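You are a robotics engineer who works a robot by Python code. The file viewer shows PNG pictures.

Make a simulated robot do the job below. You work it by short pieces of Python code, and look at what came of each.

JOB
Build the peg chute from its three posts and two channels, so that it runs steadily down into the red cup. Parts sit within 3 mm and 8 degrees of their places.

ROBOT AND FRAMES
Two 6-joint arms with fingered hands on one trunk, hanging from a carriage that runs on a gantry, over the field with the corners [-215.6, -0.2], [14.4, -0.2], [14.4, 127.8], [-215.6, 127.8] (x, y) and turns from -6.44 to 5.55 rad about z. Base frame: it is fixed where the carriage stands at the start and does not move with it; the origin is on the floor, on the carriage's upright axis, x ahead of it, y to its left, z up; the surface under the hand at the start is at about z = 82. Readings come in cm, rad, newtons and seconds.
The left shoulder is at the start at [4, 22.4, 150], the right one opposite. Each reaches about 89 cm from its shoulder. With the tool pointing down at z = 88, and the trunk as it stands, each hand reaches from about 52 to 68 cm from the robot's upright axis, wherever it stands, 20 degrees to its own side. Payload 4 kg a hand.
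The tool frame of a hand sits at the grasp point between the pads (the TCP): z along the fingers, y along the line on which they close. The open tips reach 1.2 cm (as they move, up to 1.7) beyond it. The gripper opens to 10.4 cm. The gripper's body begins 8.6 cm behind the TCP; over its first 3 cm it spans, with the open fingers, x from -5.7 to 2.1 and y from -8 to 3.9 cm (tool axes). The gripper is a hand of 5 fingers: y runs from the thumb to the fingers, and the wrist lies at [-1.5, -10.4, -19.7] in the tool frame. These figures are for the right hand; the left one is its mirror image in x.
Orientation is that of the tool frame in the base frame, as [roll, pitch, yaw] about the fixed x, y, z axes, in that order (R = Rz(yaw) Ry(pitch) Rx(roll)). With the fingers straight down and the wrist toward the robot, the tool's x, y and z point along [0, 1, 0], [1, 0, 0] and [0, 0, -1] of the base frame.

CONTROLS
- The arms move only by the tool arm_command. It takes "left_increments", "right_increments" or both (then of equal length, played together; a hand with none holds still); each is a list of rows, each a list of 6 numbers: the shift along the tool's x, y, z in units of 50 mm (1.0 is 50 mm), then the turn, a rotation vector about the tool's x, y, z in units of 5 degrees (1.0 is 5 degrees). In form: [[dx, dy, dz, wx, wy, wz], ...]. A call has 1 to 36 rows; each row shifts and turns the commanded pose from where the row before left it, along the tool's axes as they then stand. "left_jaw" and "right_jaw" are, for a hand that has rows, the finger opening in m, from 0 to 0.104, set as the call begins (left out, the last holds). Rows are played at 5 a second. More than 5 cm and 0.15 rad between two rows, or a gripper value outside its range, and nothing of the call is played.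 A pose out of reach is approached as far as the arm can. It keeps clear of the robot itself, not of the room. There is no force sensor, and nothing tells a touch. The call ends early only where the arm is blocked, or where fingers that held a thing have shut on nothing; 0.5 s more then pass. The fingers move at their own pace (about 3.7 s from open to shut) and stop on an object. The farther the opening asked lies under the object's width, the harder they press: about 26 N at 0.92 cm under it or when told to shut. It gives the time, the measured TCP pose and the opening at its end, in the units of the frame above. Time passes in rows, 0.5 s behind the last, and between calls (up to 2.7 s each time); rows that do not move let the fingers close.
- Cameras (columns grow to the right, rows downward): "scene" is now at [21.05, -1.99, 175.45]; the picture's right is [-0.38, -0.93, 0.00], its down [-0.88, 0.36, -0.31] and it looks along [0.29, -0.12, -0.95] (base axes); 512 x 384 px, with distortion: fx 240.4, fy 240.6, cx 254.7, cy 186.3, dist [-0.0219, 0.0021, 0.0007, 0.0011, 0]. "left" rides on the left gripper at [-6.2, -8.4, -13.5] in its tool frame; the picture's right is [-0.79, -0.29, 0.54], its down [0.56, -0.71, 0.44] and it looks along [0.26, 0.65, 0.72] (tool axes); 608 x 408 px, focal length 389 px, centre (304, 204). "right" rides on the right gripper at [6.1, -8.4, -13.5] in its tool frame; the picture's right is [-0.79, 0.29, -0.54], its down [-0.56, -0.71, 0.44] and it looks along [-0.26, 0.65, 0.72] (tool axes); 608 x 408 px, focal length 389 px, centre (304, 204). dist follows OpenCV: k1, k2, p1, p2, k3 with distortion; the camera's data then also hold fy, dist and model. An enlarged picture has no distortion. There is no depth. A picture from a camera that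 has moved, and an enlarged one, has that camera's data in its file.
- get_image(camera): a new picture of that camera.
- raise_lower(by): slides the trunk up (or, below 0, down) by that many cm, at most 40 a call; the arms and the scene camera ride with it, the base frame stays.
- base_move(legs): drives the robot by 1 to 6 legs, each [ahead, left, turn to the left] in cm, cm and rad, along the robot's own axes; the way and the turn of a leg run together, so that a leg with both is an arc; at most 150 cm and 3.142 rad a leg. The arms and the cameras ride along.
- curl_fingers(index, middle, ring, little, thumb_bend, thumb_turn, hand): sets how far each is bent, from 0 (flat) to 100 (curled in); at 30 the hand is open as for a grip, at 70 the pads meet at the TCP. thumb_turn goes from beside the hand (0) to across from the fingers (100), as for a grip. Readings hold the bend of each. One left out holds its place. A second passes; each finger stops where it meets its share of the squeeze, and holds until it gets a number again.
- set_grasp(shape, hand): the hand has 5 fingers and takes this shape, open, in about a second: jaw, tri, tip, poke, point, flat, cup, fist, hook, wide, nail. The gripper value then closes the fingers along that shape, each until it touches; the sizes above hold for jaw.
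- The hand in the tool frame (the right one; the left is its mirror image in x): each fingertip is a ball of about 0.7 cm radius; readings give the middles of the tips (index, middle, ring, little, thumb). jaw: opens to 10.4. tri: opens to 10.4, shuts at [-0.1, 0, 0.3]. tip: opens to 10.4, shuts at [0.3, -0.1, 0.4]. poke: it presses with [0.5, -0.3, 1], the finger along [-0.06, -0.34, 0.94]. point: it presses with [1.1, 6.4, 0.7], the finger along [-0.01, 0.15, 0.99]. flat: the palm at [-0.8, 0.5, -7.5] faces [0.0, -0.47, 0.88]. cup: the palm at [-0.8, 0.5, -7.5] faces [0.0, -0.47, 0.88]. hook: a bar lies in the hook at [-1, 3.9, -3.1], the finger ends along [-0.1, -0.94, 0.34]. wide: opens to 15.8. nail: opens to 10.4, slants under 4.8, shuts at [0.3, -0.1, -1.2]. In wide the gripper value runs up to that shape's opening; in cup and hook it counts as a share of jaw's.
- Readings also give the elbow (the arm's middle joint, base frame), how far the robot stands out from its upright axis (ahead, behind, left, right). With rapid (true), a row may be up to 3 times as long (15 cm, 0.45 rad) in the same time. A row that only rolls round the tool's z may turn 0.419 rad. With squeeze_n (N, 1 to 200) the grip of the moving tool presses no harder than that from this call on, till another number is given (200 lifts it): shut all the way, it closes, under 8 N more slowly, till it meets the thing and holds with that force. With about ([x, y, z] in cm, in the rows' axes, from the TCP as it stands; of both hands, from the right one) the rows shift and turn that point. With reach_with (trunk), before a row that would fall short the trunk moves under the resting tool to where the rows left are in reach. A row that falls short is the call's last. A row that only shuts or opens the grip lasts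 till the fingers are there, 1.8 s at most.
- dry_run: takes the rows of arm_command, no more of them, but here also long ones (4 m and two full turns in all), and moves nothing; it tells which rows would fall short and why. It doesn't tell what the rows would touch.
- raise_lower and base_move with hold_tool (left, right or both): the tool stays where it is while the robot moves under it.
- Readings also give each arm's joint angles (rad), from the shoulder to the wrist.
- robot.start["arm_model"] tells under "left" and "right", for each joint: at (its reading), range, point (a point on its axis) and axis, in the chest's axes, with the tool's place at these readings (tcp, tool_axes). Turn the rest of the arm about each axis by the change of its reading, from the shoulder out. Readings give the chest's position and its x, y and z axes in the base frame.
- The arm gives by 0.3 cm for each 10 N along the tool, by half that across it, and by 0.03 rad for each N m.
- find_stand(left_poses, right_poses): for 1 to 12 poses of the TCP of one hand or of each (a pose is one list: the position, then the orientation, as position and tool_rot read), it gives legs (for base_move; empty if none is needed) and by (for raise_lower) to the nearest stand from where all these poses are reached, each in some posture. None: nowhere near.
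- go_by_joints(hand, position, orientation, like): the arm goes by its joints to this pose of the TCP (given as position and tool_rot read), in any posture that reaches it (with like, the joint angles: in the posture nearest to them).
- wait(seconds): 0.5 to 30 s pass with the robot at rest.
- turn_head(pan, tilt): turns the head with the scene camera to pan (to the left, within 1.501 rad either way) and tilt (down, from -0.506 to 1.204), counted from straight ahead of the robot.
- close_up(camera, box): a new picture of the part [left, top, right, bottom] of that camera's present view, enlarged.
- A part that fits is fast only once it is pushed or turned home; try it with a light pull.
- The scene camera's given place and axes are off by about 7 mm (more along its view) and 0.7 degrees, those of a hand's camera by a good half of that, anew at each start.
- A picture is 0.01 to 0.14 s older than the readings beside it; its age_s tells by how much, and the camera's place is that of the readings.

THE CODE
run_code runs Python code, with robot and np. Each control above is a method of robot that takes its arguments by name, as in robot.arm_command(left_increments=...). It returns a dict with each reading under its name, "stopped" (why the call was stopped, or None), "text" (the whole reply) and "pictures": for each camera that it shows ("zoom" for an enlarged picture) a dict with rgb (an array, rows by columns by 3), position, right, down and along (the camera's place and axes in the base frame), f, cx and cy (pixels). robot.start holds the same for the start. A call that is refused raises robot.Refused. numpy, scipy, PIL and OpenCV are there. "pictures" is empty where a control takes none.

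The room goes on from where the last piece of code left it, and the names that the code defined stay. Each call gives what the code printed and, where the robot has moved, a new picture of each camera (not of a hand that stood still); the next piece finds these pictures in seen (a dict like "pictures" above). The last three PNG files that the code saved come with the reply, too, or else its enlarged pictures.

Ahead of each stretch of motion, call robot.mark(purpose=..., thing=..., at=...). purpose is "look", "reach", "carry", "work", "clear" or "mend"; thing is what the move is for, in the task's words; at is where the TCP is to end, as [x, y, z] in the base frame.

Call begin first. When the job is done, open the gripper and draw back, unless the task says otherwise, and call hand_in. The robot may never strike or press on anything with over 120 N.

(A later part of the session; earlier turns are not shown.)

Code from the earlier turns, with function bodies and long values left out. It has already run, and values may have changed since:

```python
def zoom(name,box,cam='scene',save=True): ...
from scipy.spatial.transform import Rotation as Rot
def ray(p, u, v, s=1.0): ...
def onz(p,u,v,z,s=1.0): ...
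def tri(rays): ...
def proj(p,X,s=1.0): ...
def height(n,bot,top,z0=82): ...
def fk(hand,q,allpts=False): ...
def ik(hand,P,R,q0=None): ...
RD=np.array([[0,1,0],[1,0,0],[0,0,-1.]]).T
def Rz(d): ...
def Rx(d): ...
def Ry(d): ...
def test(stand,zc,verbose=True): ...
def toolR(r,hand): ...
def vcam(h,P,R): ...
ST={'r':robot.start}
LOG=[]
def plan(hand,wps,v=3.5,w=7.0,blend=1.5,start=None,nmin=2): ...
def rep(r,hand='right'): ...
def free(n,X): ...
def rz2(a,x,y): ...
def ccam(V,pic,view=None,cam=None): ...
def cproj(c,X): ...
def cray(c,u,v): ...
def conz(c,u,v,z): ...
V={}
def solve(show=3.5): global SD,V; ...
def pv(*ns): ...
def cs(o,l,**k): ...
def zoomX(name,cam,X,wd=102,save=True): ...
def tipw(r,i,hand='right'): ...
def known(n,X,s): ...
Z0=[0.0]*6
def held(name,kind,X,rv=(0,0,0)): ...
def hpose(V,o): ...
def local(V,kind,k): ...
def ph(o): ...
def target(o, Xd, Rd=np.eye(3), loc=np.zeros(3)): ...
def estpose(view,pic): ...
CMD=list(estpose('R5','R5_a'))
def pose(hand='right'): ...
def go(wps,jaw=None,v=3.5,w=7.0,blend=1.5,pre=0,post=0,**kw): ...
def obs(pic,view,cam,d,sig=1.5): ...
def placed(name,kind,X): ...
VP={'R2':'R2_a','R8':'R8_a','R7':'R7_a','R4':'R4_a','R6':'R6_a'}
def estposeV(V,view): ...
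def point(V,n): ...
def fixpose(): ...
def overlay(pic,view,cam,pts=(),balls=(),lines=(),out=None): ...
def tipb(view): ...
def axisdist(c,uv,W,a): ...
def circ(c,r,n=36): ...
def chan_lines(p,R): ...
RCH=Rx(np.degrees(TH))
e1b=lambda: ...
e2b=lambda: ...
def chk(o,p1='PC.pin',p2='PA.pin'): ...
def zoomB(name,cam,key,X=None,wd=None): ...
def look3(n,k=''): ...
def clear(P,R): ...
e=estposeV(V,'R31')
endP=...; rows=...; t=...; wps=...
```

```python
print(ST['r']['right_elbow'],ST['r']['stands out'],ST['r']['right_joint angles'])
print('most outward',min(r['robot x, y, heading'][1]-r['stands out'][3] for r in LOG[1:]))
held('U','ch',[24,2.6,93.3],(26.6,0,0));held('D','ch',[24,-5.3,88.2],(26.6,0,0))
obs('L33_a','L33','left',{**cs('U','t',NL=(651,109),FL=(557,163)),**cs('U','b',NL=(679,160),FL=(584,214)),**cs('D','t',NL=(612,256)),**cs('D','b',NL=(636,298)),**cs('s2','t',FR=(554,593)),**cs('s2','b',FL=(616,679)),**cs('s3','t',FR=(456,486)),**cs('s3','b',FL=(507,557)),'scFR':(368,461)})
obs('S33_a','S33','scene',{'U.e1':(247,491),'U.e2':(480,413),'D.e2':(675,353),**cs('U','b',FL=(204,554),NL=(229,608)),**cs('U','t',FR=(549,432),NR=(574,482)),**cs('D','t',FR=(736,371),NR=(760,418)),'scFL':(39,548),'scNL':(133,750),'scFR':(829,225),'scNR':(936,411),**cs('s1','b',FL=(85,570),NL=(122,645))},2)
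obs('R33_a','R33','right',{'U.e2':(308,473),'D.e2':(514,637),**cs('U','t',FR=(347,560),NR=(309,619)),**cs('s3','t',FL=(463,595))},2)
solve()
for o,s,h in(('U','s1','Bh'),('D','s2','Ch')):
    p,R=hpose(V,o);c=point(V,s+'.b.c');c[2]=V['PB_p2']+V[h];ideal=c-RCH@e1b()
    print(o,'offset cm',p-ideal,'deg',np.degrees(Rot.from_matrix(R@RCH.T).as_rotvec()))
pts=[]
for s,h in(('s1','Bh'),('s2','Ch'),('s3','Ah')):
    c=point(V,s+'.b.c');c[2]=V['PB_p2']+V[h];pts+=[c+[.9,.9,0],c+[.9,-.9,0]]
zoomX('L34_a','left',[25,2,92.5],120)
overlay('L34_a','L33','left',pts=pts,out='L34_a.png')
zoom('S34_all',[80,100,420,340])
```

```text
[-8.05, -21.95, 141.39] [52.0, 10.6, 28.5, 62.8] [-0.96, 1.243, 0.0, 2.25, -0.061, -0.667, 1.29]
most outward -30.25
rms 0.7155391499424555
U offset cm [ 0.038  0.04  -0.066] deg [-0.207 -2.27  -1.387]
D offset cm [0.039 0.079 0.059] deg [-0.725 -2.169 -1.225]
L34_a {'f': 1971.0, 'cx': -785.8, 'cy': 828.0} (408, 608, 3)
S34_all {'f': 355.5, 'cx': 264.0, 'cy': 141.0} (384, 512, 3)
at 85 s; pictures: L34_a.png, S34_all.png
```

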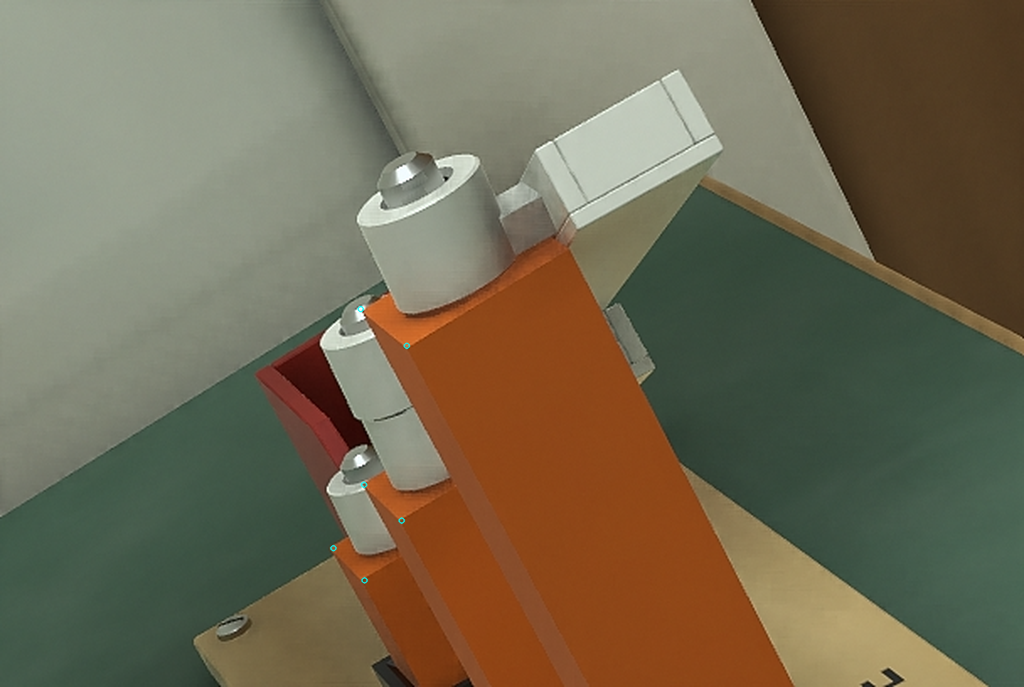

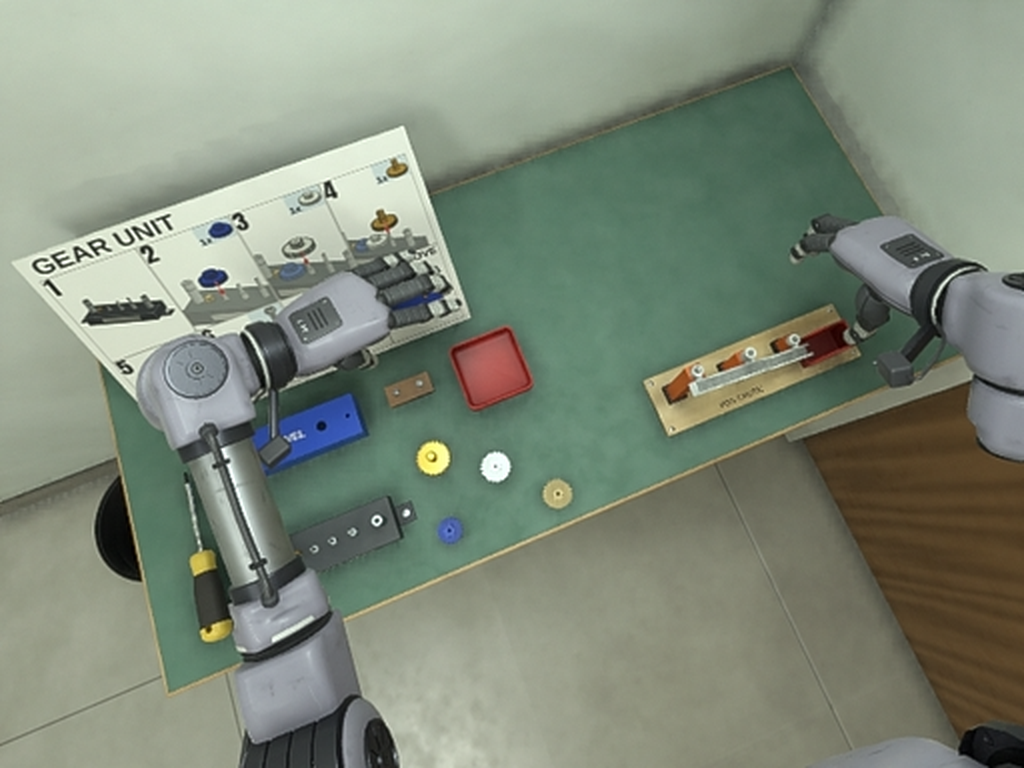

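Request:
hand_in()

```text
Handed in.
```

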